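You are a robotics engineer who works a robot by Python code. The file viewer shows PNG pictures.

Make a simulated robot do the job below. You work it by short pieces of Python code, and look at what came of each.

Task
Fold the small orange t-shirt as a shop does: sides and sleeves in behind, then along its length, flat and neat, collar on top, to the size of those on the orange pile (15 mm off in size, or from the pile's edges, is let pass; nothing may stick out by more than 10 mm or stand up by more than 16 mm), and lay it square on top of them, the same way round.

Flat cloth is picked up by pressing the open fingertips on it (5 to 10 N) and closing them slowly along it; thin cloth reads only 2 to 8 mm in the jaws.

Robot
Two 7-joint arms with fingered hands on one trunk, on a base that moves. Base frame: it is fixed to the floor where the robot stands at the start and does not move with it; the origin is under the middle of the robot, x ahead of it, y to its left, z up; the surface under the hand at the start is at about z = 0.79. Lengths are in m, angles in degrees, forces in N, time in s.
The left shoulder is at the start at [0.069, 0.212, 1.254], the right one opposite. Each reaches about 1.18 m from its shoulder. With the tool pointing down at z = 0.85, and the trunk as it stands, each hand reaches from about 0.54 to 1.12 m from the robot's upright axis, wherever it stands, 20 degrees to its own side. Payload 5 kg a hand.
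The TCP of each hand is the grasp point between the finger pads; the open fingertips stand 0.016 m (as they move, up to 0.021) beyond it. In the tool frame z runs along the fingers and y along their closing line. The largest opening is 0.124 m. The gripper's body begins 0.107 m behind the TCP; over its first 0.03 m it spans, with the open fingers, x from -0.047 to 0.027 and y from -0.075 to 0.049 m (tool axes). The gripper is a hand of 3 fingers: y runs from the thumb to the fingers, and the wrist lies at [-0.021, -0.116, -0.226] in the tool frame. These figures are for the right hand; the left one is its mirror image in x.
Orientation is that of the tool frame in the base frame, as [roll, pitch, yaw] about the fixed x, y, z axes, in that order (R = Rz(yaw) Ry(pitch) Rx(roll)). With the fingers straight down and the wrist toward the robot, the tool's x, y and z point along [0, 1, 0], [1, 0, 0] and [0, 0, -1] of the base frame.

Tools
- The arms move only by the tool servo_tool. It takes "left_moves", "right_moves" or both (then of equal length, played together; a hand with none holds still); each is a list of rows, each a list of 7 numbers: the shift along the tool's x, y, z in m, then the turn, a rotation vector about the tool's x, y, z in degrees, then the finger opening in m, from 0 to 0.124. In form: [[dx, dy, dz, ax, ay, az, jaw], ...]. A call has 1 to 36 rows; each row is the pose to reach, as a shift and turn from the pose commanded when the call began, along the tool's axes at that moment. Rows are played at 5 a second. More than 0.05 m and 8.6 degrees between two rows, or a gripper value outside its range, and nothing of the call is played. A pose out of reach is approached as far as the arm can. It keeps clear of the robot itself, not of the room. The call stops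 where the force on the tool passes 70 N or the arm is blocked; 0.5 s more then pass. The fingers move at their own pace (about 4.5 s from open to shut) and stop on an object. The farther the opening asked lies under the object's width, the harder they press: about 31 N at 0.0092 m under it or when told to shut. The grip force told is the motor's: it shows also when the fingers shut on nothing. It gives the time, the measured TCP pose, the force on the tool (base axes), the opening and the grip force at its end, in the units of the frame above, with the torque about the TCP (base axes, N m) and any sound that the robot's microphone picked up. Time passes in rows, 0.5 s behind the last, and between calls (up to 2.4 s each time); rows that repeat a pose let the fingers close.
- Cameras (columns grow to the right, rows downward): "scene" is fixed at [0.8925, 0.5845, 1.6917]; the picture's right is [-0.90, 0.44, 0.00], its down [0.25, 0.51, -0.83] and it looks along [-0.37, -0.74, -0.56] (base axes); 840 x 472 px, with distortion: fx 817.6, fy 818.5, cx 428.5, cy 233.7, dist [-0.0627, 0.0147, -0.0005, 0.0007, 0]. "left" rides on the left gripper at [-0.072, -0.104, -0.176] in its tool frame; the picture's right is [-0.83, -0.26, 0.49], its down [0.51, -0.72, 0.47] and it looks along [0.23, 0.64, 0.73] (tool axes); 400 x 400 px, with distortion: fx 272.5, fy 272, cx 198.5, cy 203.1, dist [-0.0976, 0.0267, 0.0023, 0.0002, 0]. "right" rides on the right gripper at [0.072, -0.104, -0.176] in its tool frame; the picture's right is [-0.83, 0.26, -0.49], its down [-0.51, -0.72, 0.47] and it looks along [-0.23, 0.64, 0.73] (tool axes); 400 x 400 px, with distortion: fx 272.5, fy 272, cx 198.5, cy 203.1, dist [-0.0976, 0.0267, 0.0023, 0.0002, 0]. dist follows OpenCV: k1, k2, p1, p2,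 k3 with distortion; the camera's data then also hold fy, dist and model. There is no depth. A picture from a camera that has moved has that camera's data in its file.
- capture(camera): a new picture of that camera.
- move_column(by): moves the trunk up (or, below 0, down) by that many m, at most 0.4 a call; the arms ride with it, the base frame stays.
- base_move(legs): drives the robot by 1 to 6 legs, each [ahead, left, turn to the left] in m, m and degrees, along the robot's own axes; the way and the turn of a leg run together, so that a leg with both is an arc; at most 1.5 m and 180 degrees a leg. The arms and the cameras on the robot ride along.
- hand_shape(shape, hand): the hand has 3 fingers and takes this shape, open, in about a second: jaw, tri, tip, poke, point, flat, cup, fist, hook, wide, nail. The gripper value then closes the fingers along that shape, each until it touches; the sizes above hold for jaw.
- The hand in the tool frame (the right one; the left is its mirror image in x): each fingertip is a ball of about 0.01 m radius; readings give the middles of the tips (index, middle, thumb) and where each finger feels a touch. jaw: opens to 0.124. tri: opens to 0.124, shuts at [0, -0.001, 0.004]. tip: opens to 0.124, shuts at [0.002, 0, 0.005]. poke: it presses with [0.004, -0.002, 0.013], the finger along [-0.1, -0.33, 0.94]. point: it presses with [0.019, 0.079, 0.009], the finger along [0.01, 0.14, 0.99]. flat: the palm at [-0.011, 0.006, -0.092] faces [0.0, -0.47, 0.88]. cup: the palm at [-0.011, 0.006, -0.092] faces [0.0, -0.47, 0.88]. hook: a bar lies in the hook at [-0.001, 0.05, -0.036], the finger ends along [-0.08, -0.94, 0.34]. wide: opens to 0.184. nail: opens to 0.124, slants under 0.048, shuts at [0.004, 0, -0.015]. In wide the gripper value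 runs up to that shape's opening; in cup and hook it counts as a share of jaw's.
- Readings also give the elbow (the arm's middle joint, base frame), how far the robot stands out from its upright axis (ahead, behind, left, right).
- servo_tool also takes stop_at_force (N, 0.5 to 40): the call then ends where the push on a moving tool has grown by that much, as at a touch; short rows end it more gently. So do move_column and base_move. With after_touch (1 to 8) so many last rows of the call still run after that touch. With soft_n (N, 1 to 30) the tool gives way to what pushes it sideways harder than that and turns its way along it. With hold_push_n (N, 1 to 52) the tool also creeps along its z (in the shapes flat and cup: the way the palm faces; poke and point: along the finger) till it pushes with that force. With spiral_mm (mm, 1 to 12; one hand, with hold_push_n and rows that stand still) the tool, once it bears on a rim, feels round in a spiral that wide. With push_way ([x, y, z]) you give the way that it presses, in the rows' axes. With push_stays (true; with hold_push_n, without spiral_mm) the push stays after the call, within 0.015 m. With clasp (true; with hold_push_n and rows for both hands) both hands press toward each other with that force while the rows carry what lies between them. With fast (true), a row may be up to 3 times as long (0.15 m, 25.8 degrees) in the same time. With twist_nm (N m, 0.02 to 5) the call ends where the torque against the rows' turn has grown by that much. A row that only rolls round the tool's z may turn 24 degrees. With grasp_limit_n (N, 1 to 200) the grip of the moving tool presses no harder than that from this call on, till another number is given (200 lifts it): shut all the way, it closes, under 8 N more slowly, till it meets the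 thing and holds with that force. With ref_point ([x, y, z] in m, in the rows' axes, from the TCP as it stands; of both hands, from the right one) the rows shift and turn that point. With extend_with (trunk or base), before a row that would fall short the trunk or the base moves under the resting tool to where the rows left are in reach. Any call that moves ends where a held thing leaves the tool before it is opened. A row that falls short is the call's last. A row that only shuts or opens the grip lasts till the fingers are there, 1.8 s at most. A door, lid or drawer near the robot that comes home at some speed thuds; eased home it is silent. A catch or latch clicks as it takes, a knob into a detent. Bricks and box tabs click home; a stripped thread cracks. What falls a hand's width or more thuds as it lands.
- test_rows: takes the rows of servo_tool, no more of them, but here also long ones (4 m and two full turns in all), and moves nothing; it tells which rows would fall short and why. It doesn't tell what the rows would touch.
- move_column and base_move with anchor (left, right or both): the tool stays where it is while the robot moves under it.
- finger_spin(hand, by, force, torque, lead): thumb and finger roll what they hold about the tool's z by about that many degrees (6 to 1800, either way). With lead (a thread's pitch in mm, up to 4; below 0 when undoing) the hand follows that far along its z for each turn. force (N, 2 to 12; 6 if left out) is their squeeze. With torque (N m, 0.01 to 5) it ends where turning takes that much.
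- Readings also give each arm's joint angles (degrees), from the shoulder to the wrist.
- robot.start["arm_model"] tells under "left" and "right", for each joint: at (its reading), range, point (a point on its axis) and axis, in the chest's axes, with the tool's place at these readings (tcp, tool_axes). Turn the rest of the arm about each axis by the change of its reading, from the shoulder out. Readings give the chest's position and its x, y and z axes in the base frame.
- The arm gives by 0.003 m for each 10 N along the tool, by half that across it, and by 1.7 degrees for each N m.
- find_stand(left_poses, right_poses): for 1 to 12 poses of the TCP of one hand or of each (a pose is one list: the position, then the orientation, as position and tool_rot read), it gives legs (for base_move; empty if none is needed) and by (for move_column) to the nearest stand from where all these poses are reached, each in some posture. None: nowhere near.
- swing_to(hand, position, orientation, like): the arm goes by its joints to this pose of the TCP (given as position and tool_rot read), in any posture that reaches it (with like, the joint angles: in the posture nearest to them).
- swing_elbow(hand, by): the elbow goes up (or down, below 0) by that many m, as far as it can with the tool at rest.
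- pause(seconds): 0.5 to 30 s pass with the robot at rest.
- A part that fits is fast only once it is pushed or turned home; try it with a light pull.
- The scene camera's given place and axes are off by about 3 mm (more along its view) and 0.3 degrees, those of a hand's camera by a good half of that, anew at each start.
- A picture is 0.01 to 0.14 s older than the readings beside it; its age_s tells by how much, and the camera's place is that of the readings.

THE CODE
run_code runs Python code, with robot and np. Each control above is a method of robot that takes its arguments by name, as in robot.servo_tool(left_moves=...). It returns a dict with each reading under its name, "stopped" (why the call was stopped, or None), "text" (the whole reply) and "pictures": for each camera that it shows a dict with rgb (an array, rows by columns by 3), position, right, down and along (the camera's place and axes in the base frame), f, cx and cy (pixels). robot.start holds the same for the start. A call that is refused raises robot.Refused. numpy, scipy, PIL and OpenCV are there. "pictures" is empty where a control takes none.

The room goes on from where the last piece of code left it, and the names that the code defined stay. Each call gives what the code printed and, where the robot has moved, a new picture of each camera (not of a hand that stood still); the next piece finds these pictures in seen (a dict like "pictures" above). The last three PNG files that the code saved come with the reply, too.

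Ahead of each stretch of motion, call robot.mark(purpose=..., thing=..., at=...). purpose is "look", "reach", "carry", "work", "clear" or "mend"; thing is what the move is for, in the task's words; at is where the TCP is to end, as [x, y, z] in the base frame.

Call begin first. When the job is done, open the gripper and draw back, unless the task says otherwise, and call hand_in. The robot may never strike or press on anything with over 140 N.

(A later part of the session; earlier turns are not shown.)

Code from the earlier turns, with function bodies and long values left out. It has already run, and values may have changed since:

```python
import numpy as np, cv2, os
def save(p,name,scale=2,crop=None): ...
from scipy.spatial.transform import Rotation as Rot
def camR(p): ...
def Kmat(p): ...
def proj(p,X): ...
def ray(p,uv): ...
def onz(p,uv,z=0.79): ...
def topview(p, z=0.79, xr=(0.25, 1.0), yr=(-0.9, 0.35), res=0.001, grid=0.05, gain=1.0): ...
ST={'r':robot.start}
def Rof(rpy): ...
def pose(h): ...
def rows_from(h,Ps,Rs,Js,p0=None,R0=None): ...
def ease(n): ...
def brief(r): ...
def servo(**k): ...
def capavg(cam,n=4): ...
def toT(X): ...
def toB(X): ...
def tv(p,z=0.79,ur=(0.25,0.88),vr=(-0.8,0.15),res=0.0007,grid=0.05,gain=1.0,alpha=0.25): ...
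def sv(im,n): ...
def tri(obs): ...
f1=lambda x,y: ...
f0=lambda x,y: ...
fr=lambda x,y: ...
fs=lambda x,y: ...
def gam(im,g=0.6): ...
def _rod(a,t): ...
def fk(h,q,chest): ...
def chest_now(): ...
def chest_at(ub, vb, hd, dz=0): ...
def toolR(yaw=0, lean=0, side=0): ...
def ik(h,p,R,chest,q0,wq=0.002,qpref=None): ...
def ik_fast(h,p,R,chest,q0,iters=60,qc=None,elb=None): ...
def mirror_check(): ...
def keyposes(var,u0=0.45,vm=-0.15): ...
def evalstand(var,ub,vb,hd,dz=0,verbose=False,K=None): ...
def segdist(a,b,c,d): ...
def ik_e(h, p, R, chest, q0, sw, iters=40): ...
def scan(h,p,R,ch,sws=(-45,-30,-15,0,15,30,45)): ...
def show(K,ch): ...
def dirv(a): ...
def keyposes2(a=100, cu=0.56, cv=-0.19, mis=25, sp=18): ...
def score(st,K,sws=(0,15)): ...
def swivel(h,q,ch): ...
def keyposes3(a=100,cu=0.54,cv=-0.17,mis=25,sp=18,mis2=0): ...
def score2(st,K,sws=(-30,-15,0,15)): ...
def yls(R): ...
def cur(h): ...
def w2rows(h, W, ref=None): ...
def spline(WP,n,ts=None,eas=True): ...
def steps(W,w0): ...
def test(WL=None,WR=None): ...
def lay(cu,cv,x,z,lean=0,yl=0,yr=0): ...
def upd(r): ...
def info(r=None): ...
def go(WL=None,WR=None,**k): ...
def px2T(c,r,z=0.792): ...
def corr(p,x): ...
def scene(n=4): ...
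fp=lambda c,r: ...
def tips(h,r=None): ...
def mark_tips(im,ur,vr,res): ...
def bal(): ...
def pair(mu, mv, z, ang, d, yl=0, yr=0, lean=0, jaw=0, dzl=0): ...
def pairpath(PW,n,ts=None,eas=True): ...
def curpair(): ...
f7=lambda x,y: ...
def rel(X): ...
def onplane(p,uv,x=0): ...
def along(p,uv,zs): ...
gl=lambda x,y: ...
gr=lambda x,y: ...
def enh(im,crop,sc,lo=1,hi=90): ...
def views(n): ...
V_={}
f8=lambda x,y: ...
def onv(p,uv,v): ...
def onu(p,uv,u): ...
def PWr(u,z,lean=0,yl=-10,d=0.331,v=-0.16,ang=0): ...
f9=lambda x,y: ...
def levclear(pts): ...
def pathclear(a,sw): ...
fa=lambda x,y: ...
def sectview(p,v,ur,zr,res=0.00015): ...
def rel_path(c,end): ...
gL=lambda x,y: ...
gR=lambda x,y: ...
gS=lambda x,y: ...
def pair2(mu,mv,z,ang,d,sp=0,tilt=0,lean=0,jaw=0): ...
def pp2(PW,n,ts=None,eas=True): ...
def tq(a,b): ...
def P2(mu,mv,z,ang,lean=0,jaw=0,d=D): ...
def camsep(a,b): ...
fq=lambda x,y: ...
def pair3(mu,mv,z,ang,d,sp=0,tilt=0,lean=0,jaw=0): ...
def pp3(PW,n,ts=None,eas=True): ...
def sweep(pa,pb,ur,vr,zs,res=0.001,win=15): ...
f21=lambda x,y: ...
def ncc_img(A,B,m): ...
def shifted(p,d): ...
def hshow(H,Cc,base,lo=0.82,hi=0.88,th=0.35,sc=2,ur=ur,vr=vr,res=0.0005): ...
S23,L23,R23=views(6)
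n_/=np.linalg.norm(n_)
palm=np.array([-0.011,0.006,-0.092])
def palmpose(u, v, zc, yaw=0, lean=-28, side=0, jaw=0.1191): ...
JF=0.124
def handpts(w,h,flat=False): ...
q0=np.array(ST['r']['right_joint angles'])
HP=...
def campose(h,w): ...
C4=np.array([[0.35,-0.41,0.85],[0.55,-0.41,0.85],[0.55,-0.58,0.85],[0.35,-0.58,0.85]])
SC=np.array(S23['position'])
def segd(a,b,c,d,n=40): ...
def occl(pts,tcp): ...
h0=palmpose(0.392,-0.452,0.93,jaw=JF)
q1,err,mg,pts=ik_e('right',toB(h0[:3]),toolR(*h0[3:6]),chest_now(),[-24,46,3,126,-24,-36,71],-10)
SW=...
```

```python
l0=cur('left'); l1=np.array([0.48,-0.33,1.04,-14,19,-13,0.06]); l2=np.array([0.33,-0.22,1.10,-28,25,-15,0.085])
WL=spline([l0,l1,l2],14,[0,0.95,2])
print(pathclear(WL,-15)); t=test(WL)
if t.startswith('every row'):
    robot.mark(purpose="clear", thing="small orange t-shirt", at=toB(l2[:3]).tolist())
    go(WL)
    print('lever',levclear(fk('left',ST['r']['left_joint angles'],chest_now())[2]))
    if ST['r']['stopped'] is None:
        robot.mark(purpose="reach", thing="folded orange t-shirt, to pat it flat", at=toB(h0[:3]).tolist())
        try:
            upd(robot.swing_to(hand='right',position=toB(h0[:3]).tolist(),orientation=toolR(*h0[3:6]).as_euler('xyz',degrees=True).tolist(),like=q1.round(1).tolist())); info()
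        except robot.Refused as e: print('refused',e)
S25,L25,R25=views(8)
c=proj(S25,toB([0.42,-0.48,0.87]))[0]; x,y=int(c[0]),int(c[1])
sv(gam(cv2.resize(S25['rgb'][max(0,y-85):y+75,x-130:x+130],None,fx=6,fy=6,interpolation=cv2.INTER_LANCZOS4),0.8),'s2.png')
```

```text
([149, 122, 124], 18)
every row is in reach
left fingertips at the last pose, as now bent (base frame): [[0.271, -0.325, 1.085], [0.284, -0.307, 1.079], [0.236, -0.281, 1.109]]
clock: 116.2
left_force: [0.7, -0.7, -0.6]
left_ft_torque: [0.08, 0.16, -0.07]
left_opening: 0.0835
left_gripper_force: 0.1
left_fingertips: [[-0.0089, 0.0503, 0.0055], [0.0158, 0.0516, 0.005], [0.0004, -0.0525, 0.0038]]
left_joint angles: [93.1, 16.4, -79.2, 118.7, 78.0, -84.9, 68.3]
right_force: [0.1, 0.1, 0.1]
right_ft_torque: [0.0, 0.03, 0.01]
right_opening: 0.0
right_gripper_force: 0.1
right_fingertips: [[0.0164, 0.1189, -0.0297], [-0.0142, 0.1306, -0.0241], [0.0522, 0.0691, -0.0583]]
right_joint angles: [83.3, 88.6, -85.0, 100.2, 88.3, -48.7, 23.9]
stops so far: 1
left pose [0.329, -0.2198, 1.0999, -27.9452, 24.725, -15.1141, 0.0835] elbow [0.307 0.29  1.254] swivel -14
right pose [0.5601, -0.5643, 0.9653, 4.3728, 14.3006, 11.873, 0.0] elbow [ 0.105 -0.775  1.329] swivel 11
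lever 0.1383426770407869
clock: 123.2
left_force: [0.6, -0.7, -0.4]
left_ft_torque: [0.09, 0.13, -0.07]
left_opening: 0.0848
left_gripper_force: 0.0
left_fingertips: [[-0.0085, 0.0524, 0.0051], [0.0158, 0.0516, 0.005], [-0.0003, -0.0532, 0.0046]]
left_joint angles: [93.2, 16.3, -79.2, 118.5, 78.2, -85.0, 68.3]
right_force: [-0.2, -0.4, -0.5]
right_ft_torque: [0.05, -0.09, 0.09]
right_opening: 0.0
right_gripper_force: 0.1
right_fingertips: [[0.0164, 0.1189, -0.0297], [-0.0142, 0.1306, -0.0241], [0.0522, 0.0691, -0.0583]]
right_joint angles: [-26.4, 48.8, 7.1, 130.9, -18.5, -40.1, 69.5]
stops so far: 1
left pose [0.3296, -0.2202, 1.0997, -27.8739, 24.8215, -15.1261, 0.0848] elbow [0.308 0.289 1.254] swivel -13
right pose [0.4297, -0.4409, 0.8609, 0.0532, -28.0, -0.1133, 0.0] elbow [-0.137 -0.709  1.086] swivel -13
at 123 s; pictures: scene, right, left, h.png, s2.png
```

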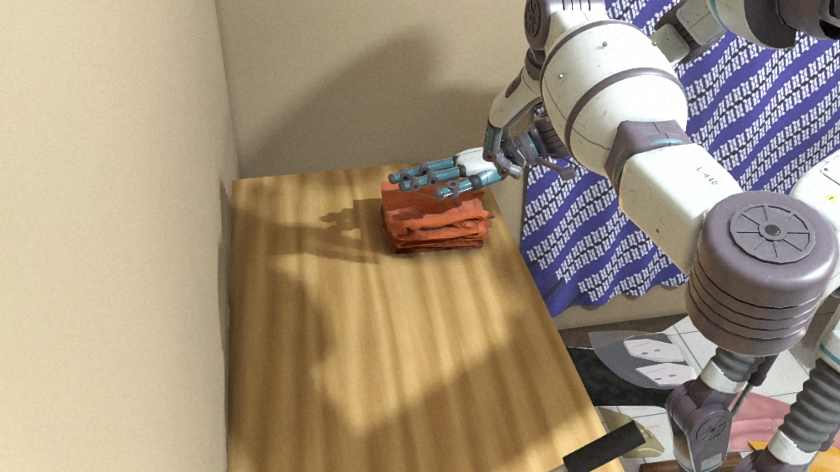

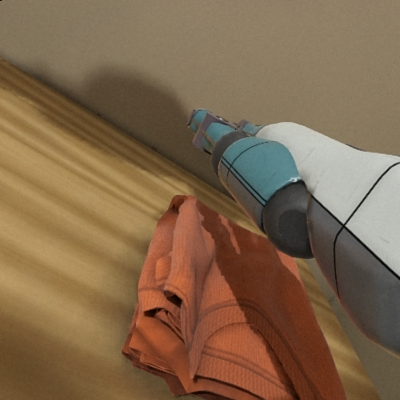

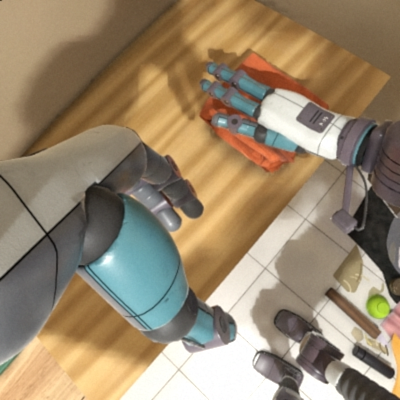

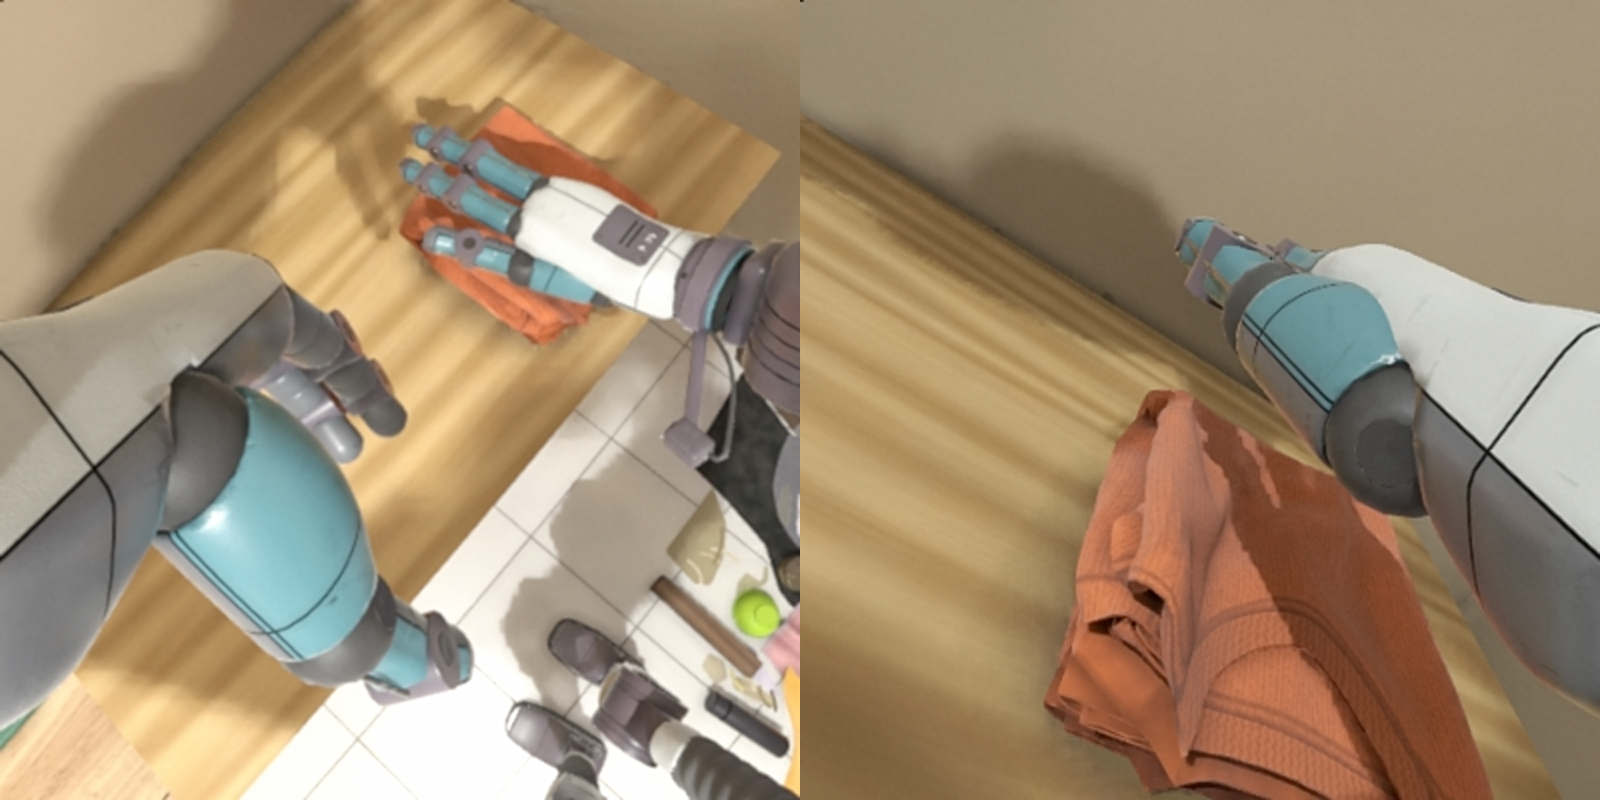

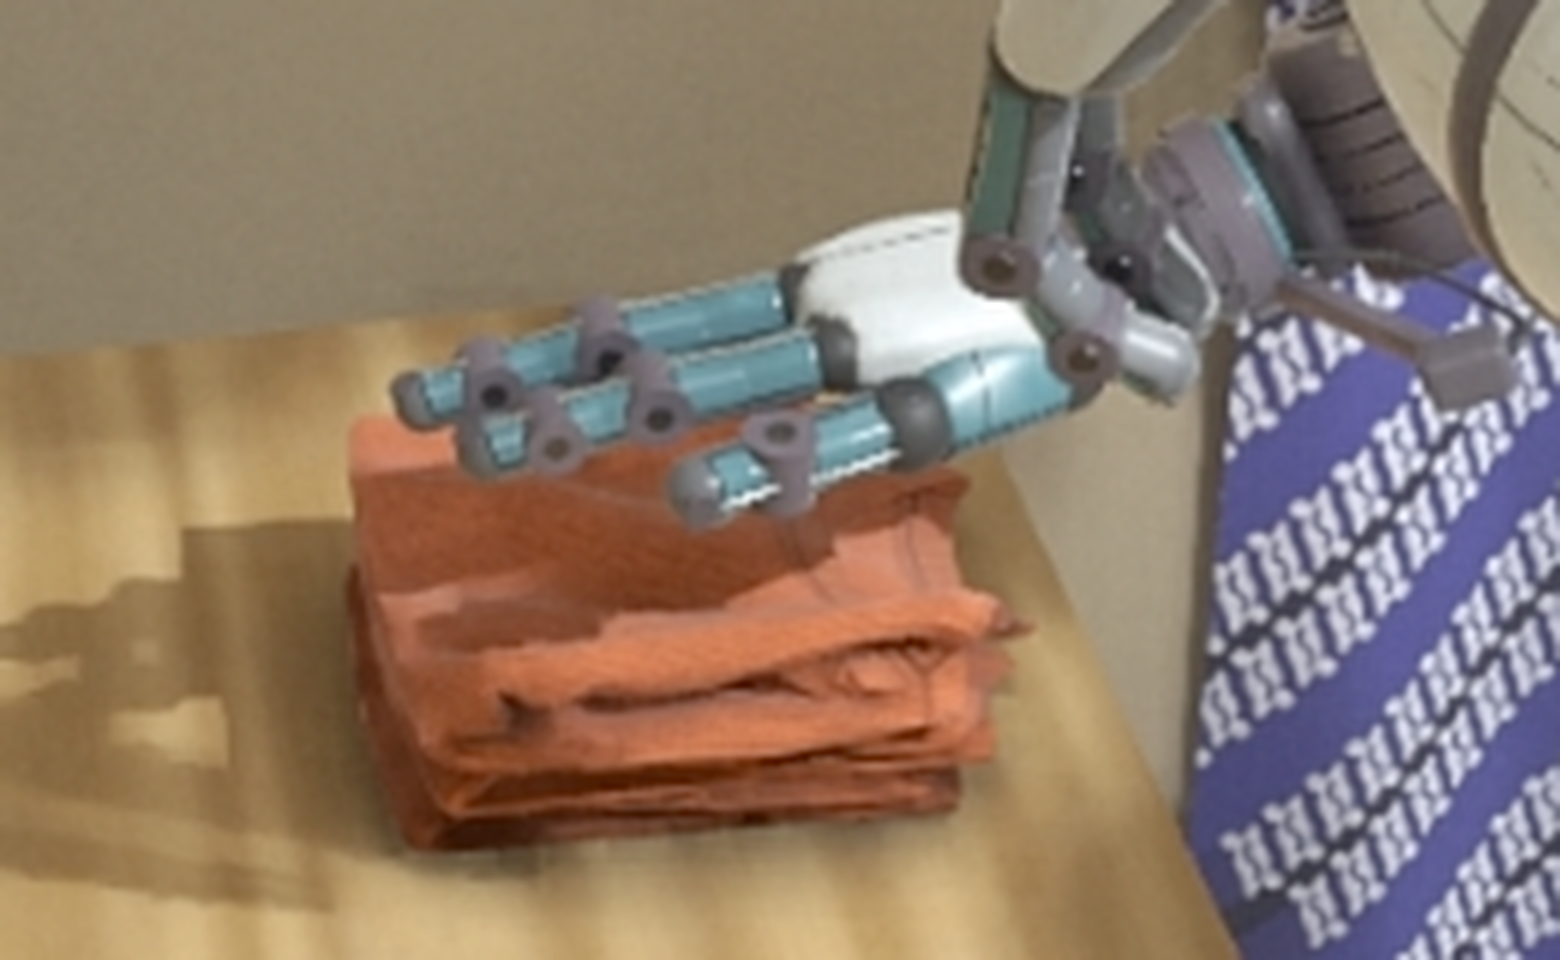

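```python
def virt(p,target,fov=0.5,size=(1400,1000),g=0.75,gain=1.0):
    o=np.array(p['position']); a=toB(target)-o; a/=np.linalg.norm(a)
    r_=np.cross(a,[0,0,1]); r_/=np.linalg.norm(r_); d_=np.cross(a,r_)
    f=size[0]/2/fov
    X,Y=np.meshgrid((np.arange(size[0])-size[0]/2)/f,(np.arange(size[1])-size[1]/2)/f)
    P=o+0.3*(a+X[...,None]*r_+Y[...,None]*d_)
    uv=proj(p,P.reshape(-1,3)).astype(np.float32).reshape(size[1],size[0],2)
    im=cv2.remap(p['rgb'],uv[...,0],uv[...,1],cv2.INTER_LANCZOS4)
    im=gam(np.clip(im*gain,0,255),g)
    back=lambda x,y: proj(p,(o+0.3*(a+(x-size[0]/2)/f*r_+(y-size[1]/2)/f*d_))[None])[0]
    fwd=lambda Pt:(lambda D:np.stack([size[0]/2+f*(D@r_)/(D@a),size[1]/2+f*(D@d_)/(D@a)],-1))(toB(np.array(Pt,float))-o)
    return im,back,fwd
R25b=capavg('right',8)
im,bk,fw=virt(R25b,[0.39,-0.465,0.835],0.5,gain=1.2); sv(im,'v.png')
print(toT(R25b['position']))
```

```text
[ 0.2540277  -0.36877151  0.9681    ]
at 123 s; pictures: v.png
```

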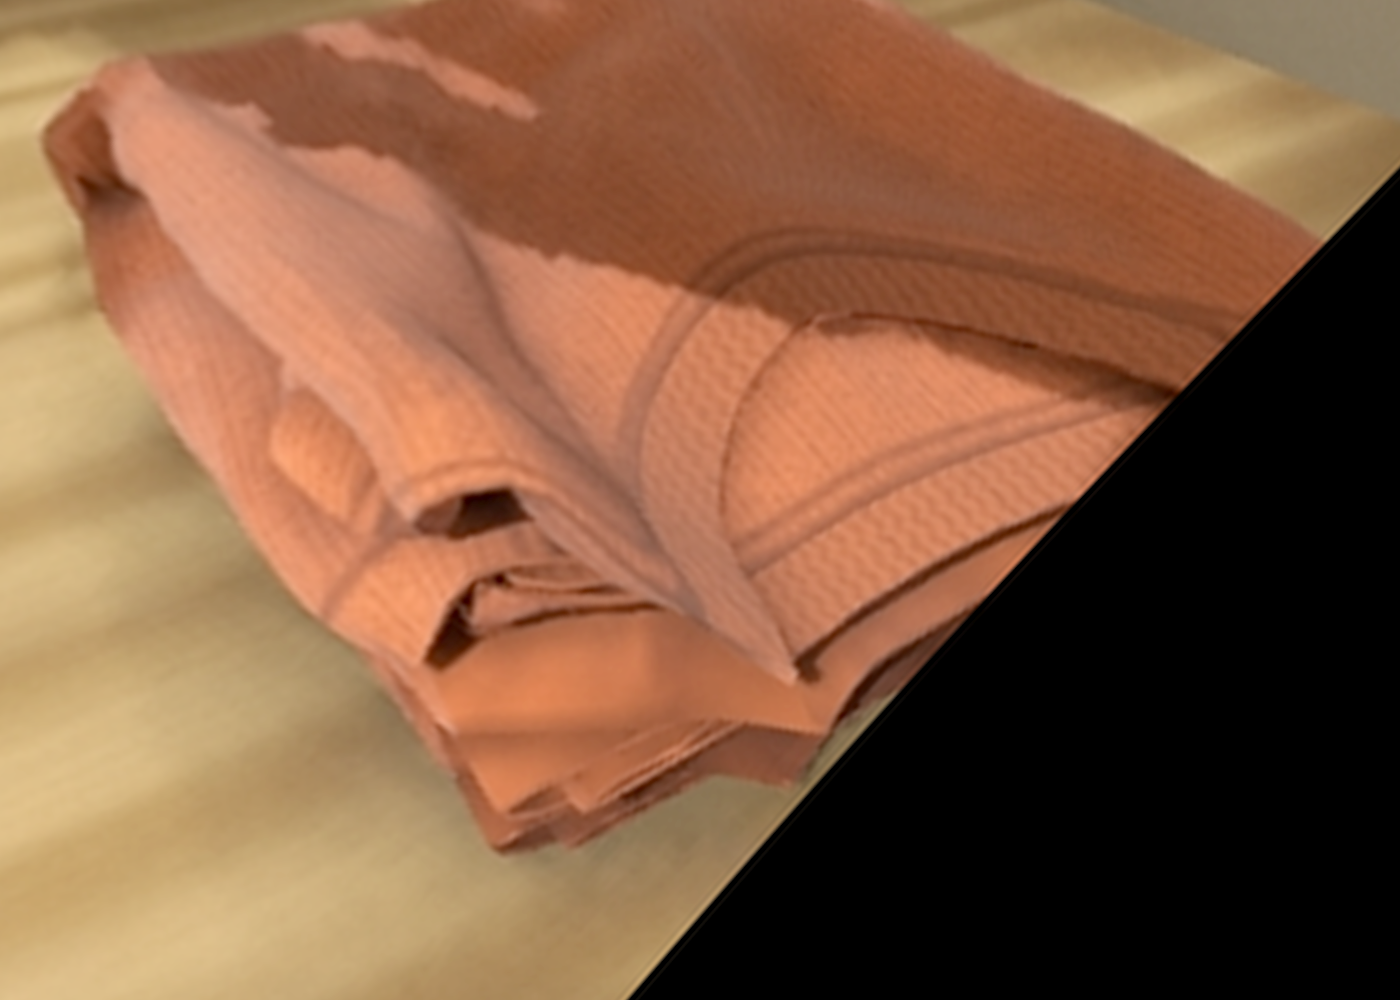

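```python
def zc_now():
    p,R=pose('right'); return toT(p+R.apply(palm+0.015*n_))
a=cur('right'); a[6]=JF
b=palmpose(0.392,-0.448,0.872,jaw=JF)
robot.mark(purpose="work", thing="folded orange t-shirt: press its left edge flat", at=toB(palmpose(0.392,-0.448,0.835)[:3]).tolist())
go(WR=spline([a,b],5)); print(zc_now())
r=servo(right_moves=[[0,0,0,0,0,0,JF]]*18,hold_push_n=15); info(); print(zc_now()); bal()
S26,L26,R26=views(9)
c=proj(S26,toB([0.42,-0.48,0.85]))[0]; x,y=int(c[0]),int(c[1])
sv(gam(cv2.resize(S26['rgb'][max(0,y-85):y+75,x-130:x+130],None,fx=6,fy=6,interpolation=cv2.INTER_LANCZOS4),0.8),'s2.png')
```

```text
clock: 124.7
left_force: [0.5, -0.8, -0.2]
left_ft_torque: [0.13, 0.1, -0.06]
left_opening: 0.0848
left_gripper_force: 0.1
left_fingertips: [[-0.0085, 0.0524, 0.0051], [0.0158, 0.0516, 0.005], [-0.0003, -0.0532, 0.0046]]
left_joint angles: [93.1, 16.3, -79.2, 118.5, 78.1, -84.9, 68.2]
right_force: [-0.2, -0.3, -0.2]
right_ft_torque: [0.04, -0.04, 0.07]
right_opening: 0.0
right_gripper_force: 0.0
right_fingertips: [[0.0164, 0.1189, -0.0297], [-0.0142, 0.1306, -0.0241], [0.0522, 0.0691, -0.0583]]
right_joint angles: [-22.8, 43.6, 2.3, 124.4, -24.1, -35.5, 69.6]
stops so far: 1
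left pose [0.3296, -0.2202, 1.1001, -27.9279, 24.8327, -15.0166, 0.0848] elbow [0.308 0.289 1.255] swivel -13
right pose [0.4303, -0.4365, 0.803, 0.1529, -27.9, -0.1132, 0.0] elbow [-0.148 -0.679  1.049] swivel -18
[ 0.39254161 -0.44740069  0.87213321]
clock: 128.7
left_force: [0.6, -0.7, -0.4]
left_mean force: [0.63, -0.66, -0.31]
left_ft_torque: [0.1, 0.12, -0.06]
left_opening: 0.0848
left_gripper_force: 0.1
left_fingertips: [[-0.0085, 0.0524, 0.0051], [0.0158, 0.0516, 0.005], [-0.0003, -0.0532, 0.0046]]
left_joint angles: [93.1, 16.3, -79.3, 118.5, 78.1, -84.9, 68.2]
right_force: [0.9, 1.2, 14.9]
right_mean force: [0.16, -0.09, 7.87]
right_ft_torque: [-0.06, -0.26, -0.01]
right_opening: 0.0
right_gripper_force: 0.0
right_fingertips: [[0.0164, 0.1189, -0.0297], [-0.0142, 0.1306, -0.0241], [0.0529, 0.0687, -0.0583]]
right_joint angles: [-21.0, 38.5, 1.1, 119.3, -28.4, -30.6, 69.4]
stops so far: 1
left pose [0.3287, -0.2194, 1.0998, -27.8739, 24.8215, -15.1261, 0.0848] elbow [0.306 0.289 1.255] swivel -13
right pose [0.4301, -0.4353, 0.7629, -0.209, -28.5998, 0.2278, 0.0] elbow [-0.162 -0.648  1.02 ] swivel -22
[ 0.39143507 -0.44644478  0.83150833]
left F tool [-0.1  1.   0. ] T tool [0.17 0.02 0.02] cop x,y mm None
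right F tool [  1.5   7.6 -12.8] T tool [-0.27  0.01  0.01] cop x,y mm [ 1. 21.]
at 129 s; pictures: scene, right, h.png, s2.png
```

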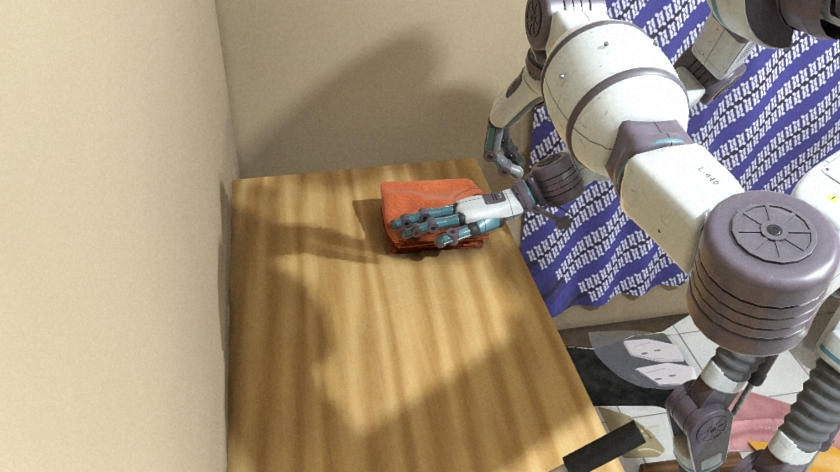

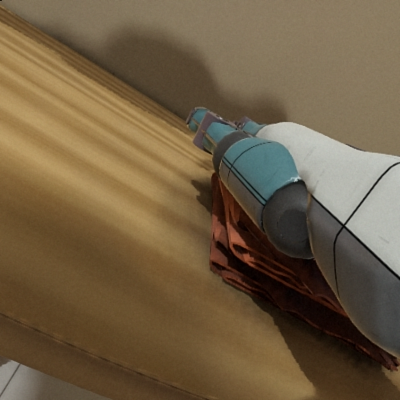

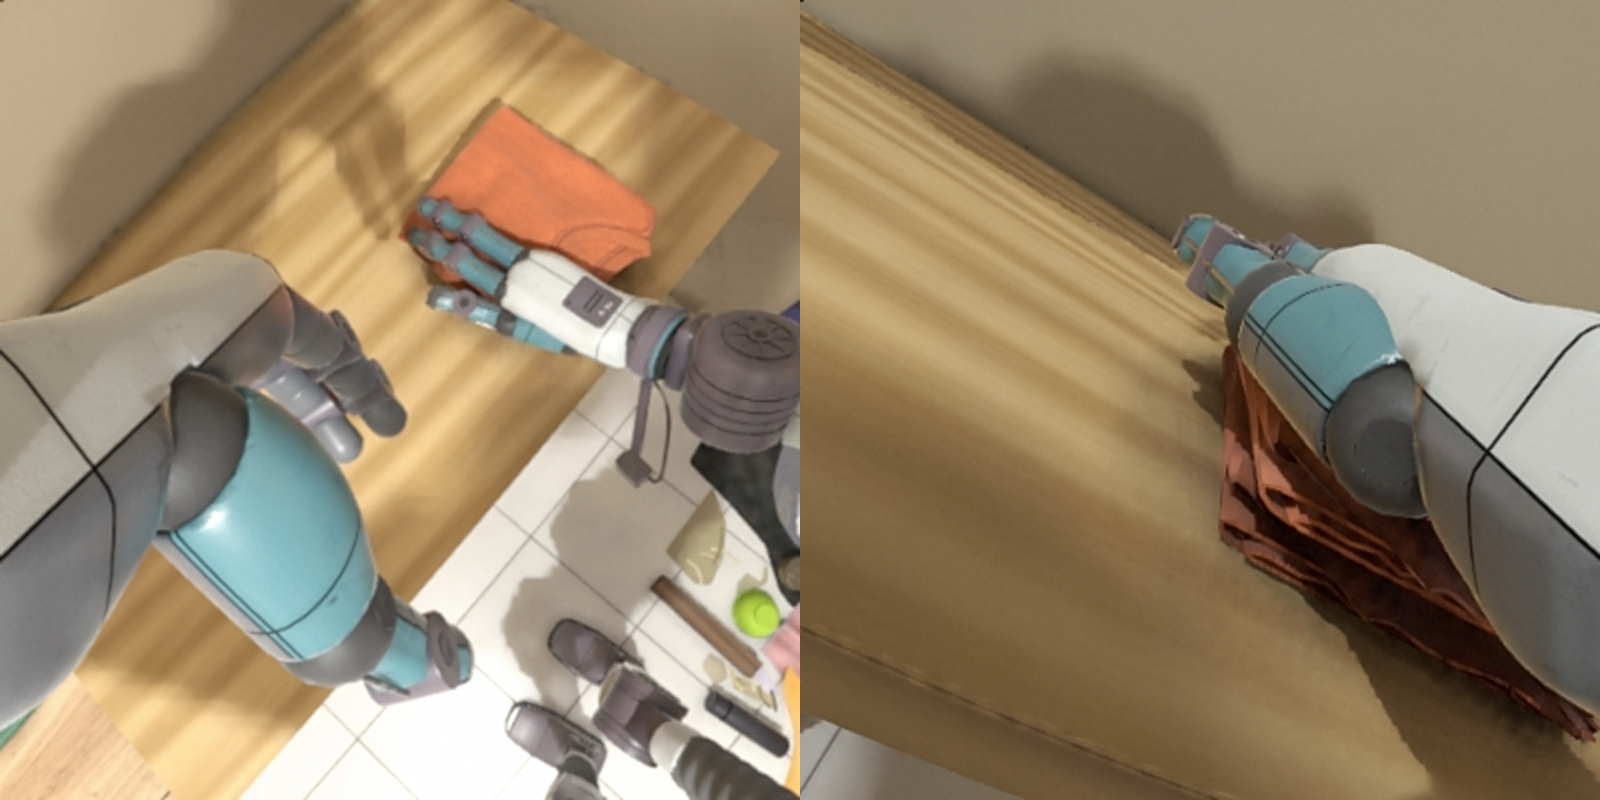

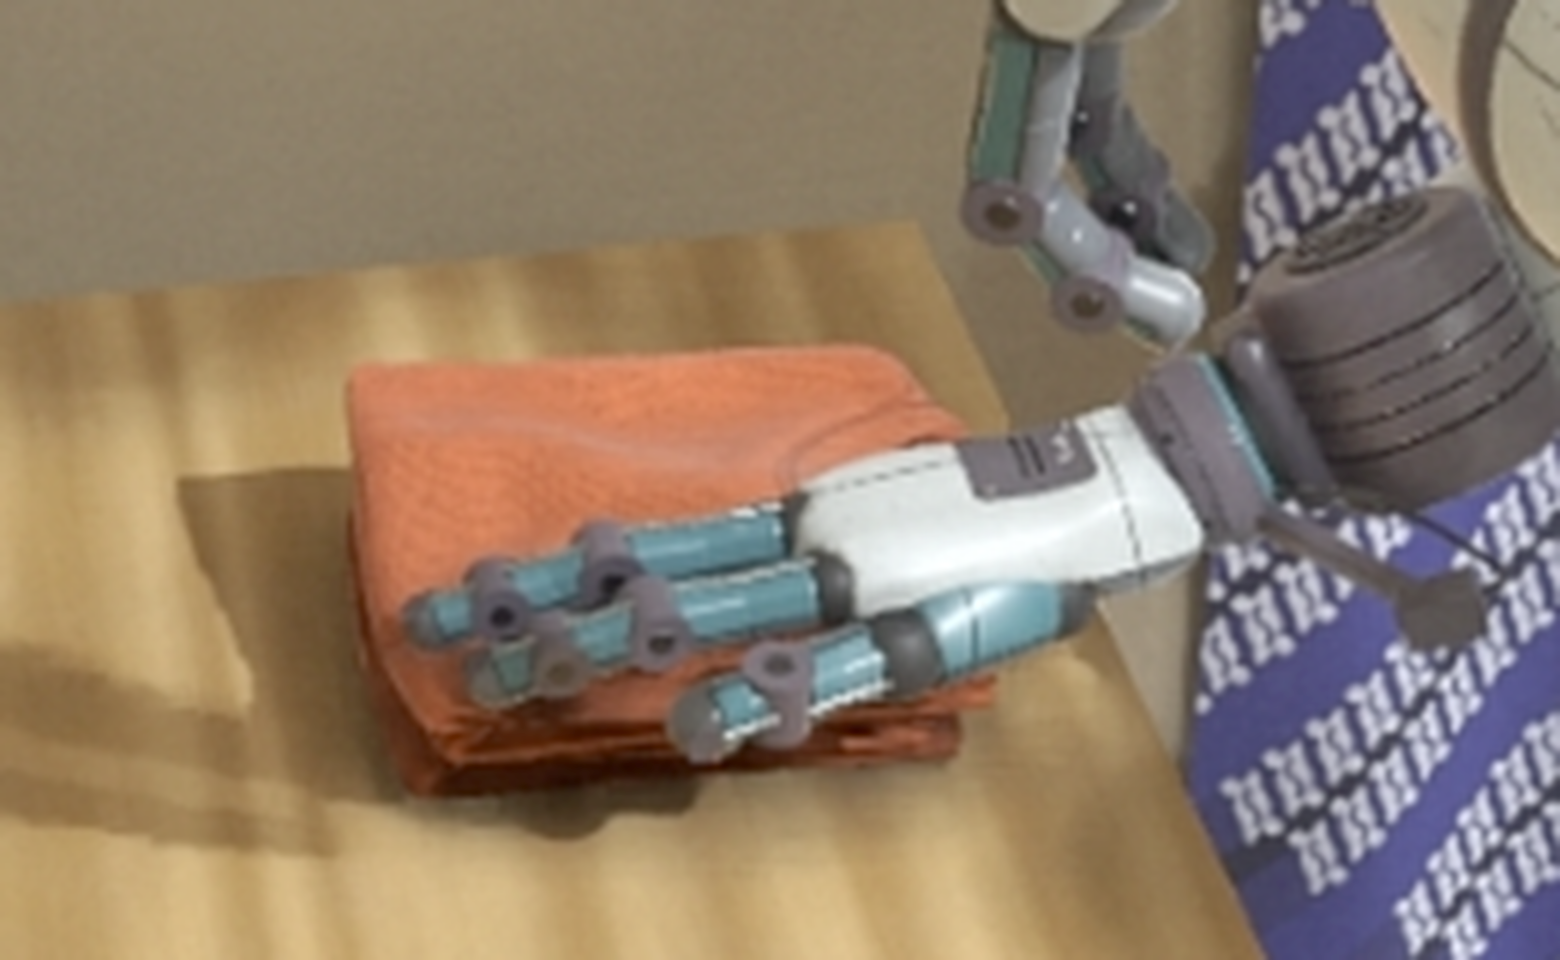

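```python
a=cur('right'); a[6]=JF
m=palmpose(0.392,-0.450,0.885,jaw=JF); b=palmpose(0.40,-0.556,0.905,jaw=JF)
W=spline([a,m,b],11,[0,1,2.2])
robot.mark(purpose="reach", thing="folded orange t-shirt: its right edge", at=toB(b[:3]).tolist())
go(WR=W); print(zc_now())
S27,L27,R27=views(10)
def scrop(S,name='s2.png',sc=7):
    sv(gam(cv2.resize(S['rgb'][211-60:211+60,436-100:436+100],None,fx=sc,fy=sc,interpolation=cv2.INTER_LANCZOS4),0.8),name)
scrop(S27)
im,bk,fw=virt(capavg('right',8),[0.42,-0.48,0.835],0.6,gain=1.2); sv(im,'v.png')
```

```text
clock: 131.4
left_force: [0.6, -0.8, -0.5]
left_ft_torque: [0.1, 0.13, -0.07]
left_opening: 0.0848
left_gripper_force: 0.0
left_fingertips: [[-0.0085, 0.0524, 0.0051], [0.0158, 0.0516, 0.005], [-0.0003, -0.0532, 0.0046]]
left_joint angles: [93.1, 16.3, -79.2, 118.5, 78.1, -84.9, 68.2]
right_force: [-0.6, -0.3, -0.3]
right_ft_torque: [0.04, -0.09, 0.08]
right_opening: 0.1191
right_gripper_force: 0.1
right_fingertips: [[0.0158, 0.1177, -0.029], [-0.0142, 0.1306, -0.0241], [0.0509, 0.0687, -0.058]]
right_joint angles: [-33.5, 50.1, 17.0, 120.5, -15.9, -25.6, 72.3]
stops so far: 1
left pose [0.3297, -0.2199, 1.0997, -27.8739, 24.8215, -15.1261, 0.0848] elbow [0.307 0.289 1.255] swivel -13
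right pose [0.4387, -0.5469, 0.8285, 0.1, -27.3, -0.0, 0.1191] elbow [-0.157 -0.725  1.12 ] swivel -4
[ 0.40166802 -0.55792819  0.89800617]
at 131 s; pictures: scene, right, h.png, s2.png, v.png
```

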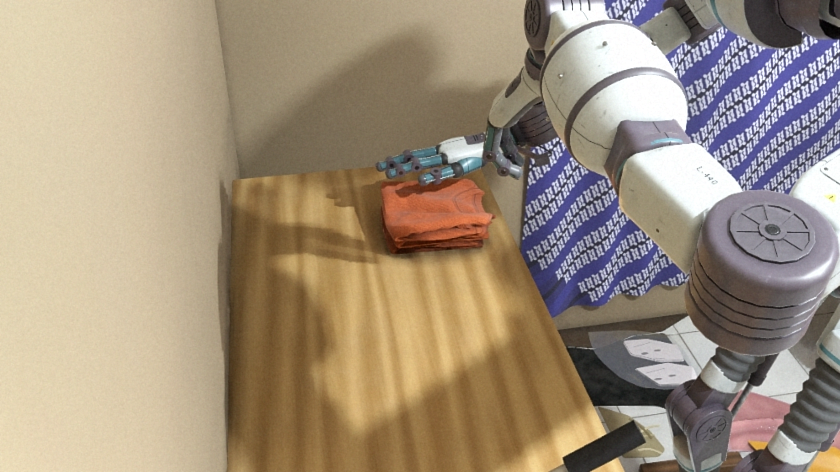

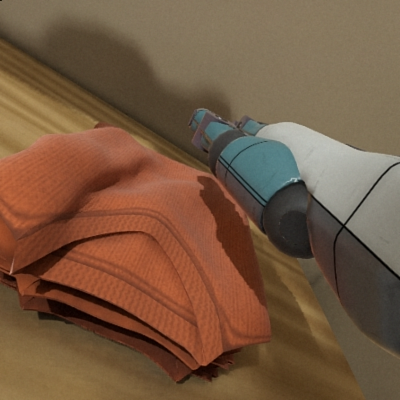

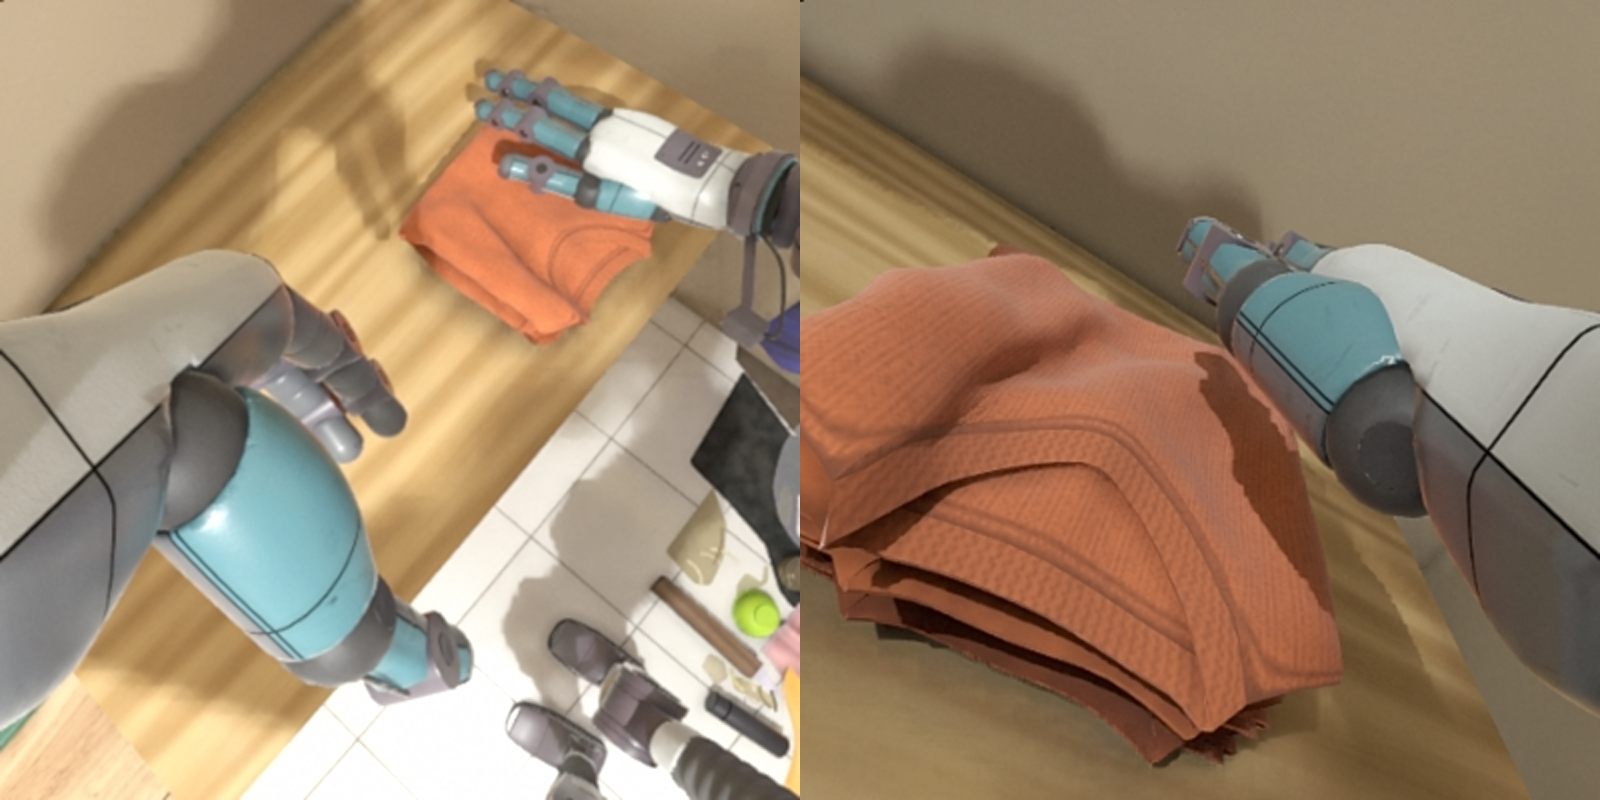

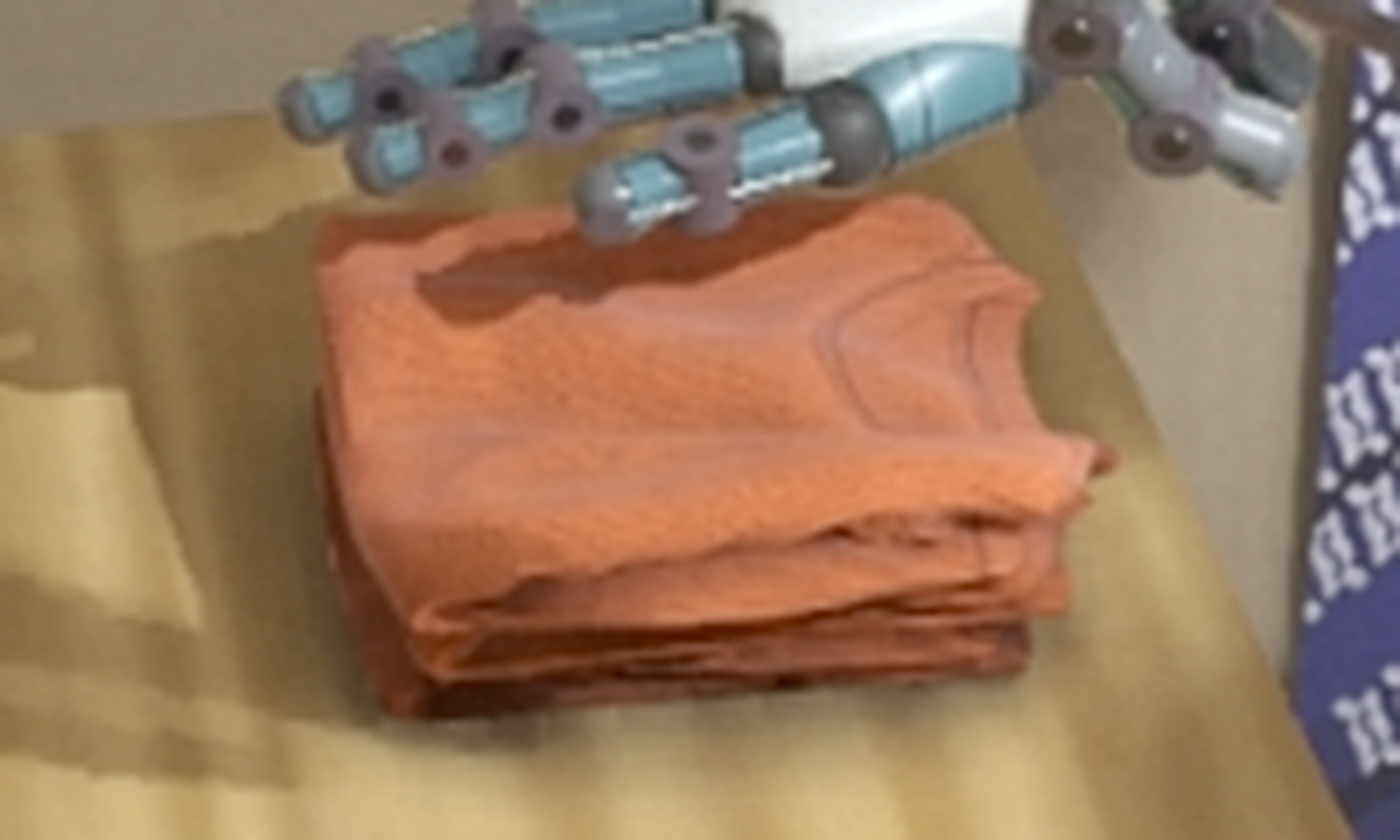

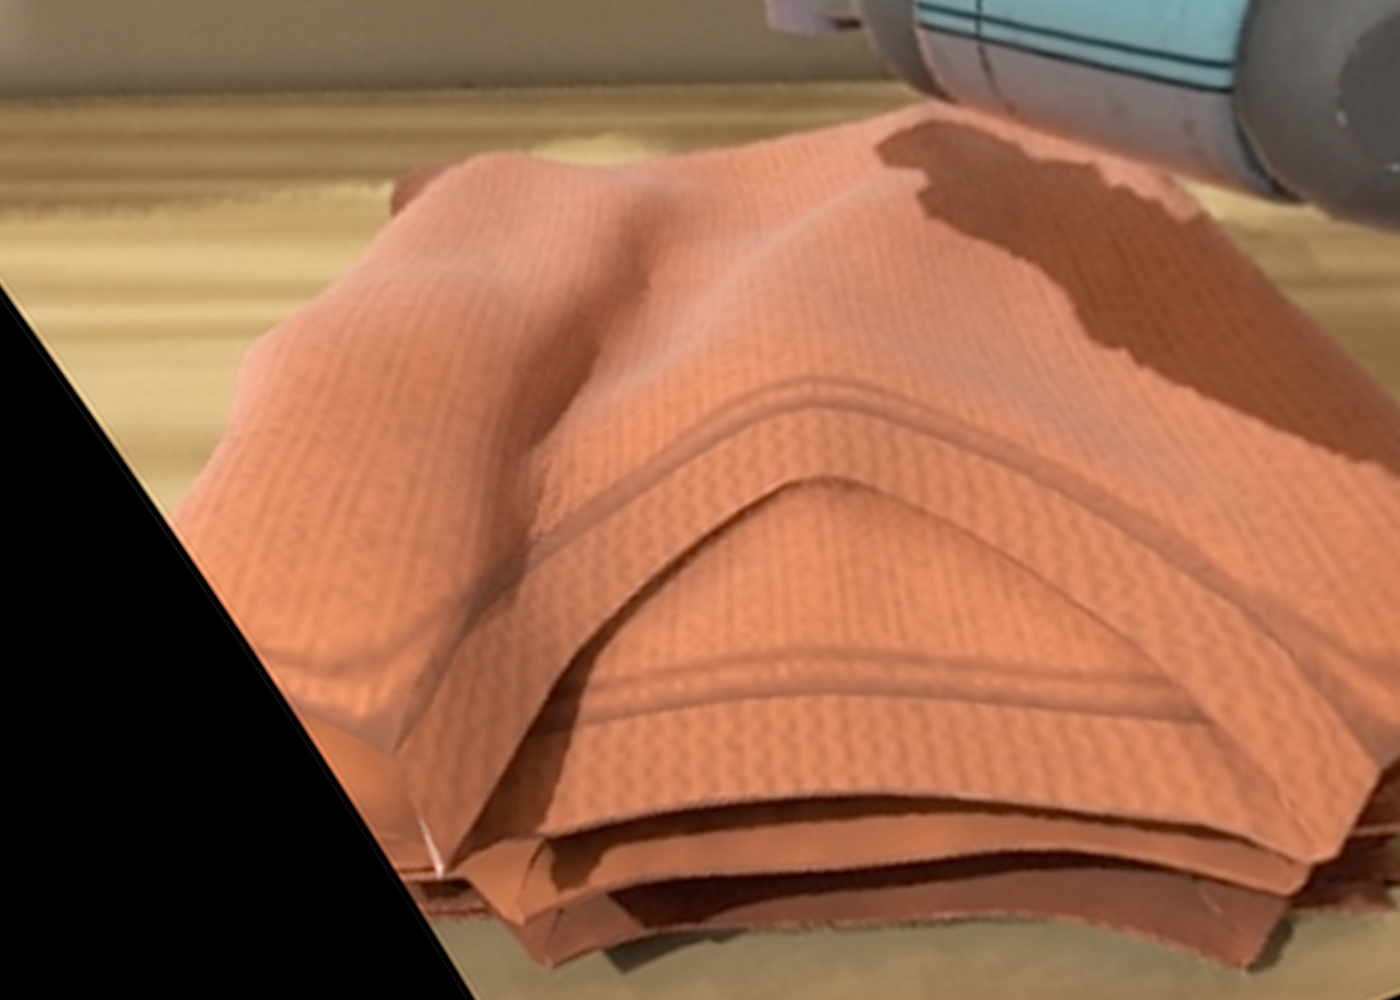

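```python
def press(u,v,yaw=0,lean=-28,side=0,F=18,ztop=0.868,nrows=17,what="its right edge",n=4):
    a=cur('right'); a[6]=JF
    b=palmpose(u,v,ztop,yaw,lean,side,jaw=JF)
    robot.mark(purpose="work", thing="folded orange t-shirt: press %s flat"%what, at=toB(palmpose(u,v,0.835,yaw,lean,side)[:3]).tolist())
    r=servo(right_moves=w2rows('right',spline([a,b],n)))
    if r['stopped']: print('STOP',r['stopped']); return r
    r=servo(right_moves=[[0,0,0,0,0,0,JF]]*nrows,hold_push_n=F,push_way=toolR(yaw,lean,side).inv().apply([0,0,-1]).tolist())
    print(r['stopped'],'contact plane',zc_now().round(4),'F',r['right_force'],'T',r['right_ft_torque'],[l for l in r['text'].split('\n') if 'touch' in l or 'sound' in l])
    return r
r=press(0.403,-0.562)
S28=scene(); scrop(S28,'s3.png')
a=cur('right'); a[6]=JF; a[2]-=0.005
m=palmpose(0.403,-0.561,0.875,jaw=JF); b=palmpose(0.40,-0.50,0.92,jaw=JF)
if not r['stopped']:
    robot.mark(purpose="reach", thing="folded orange t-shirt: its middle", at=toB(b[:3]).tolist())
    a0=cur('right'); a0[6]=JF
    servo(right_moves=w2rows('right',spline([a,m,b],10,[0,1,2.4]),a)); print(zc_now())
S29,L29,R29=views(11); scrop(S29)
im,bk,fw=virt(capavg('right',8),[0.42,-0.48,0.835],0.6,gain=1.2); sv(im,'v.png')
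```

```text
None contact plane [ 0.4031 -0.5606  0.835 ] F [-1.7, -0.1, 19.0] T [0.69, -0.29, 0.16] []
[ 0.40071292 -0.49899488  0.91607471]
at 139 s; pictures: scene, right, h.png, s2.png, v.png
```

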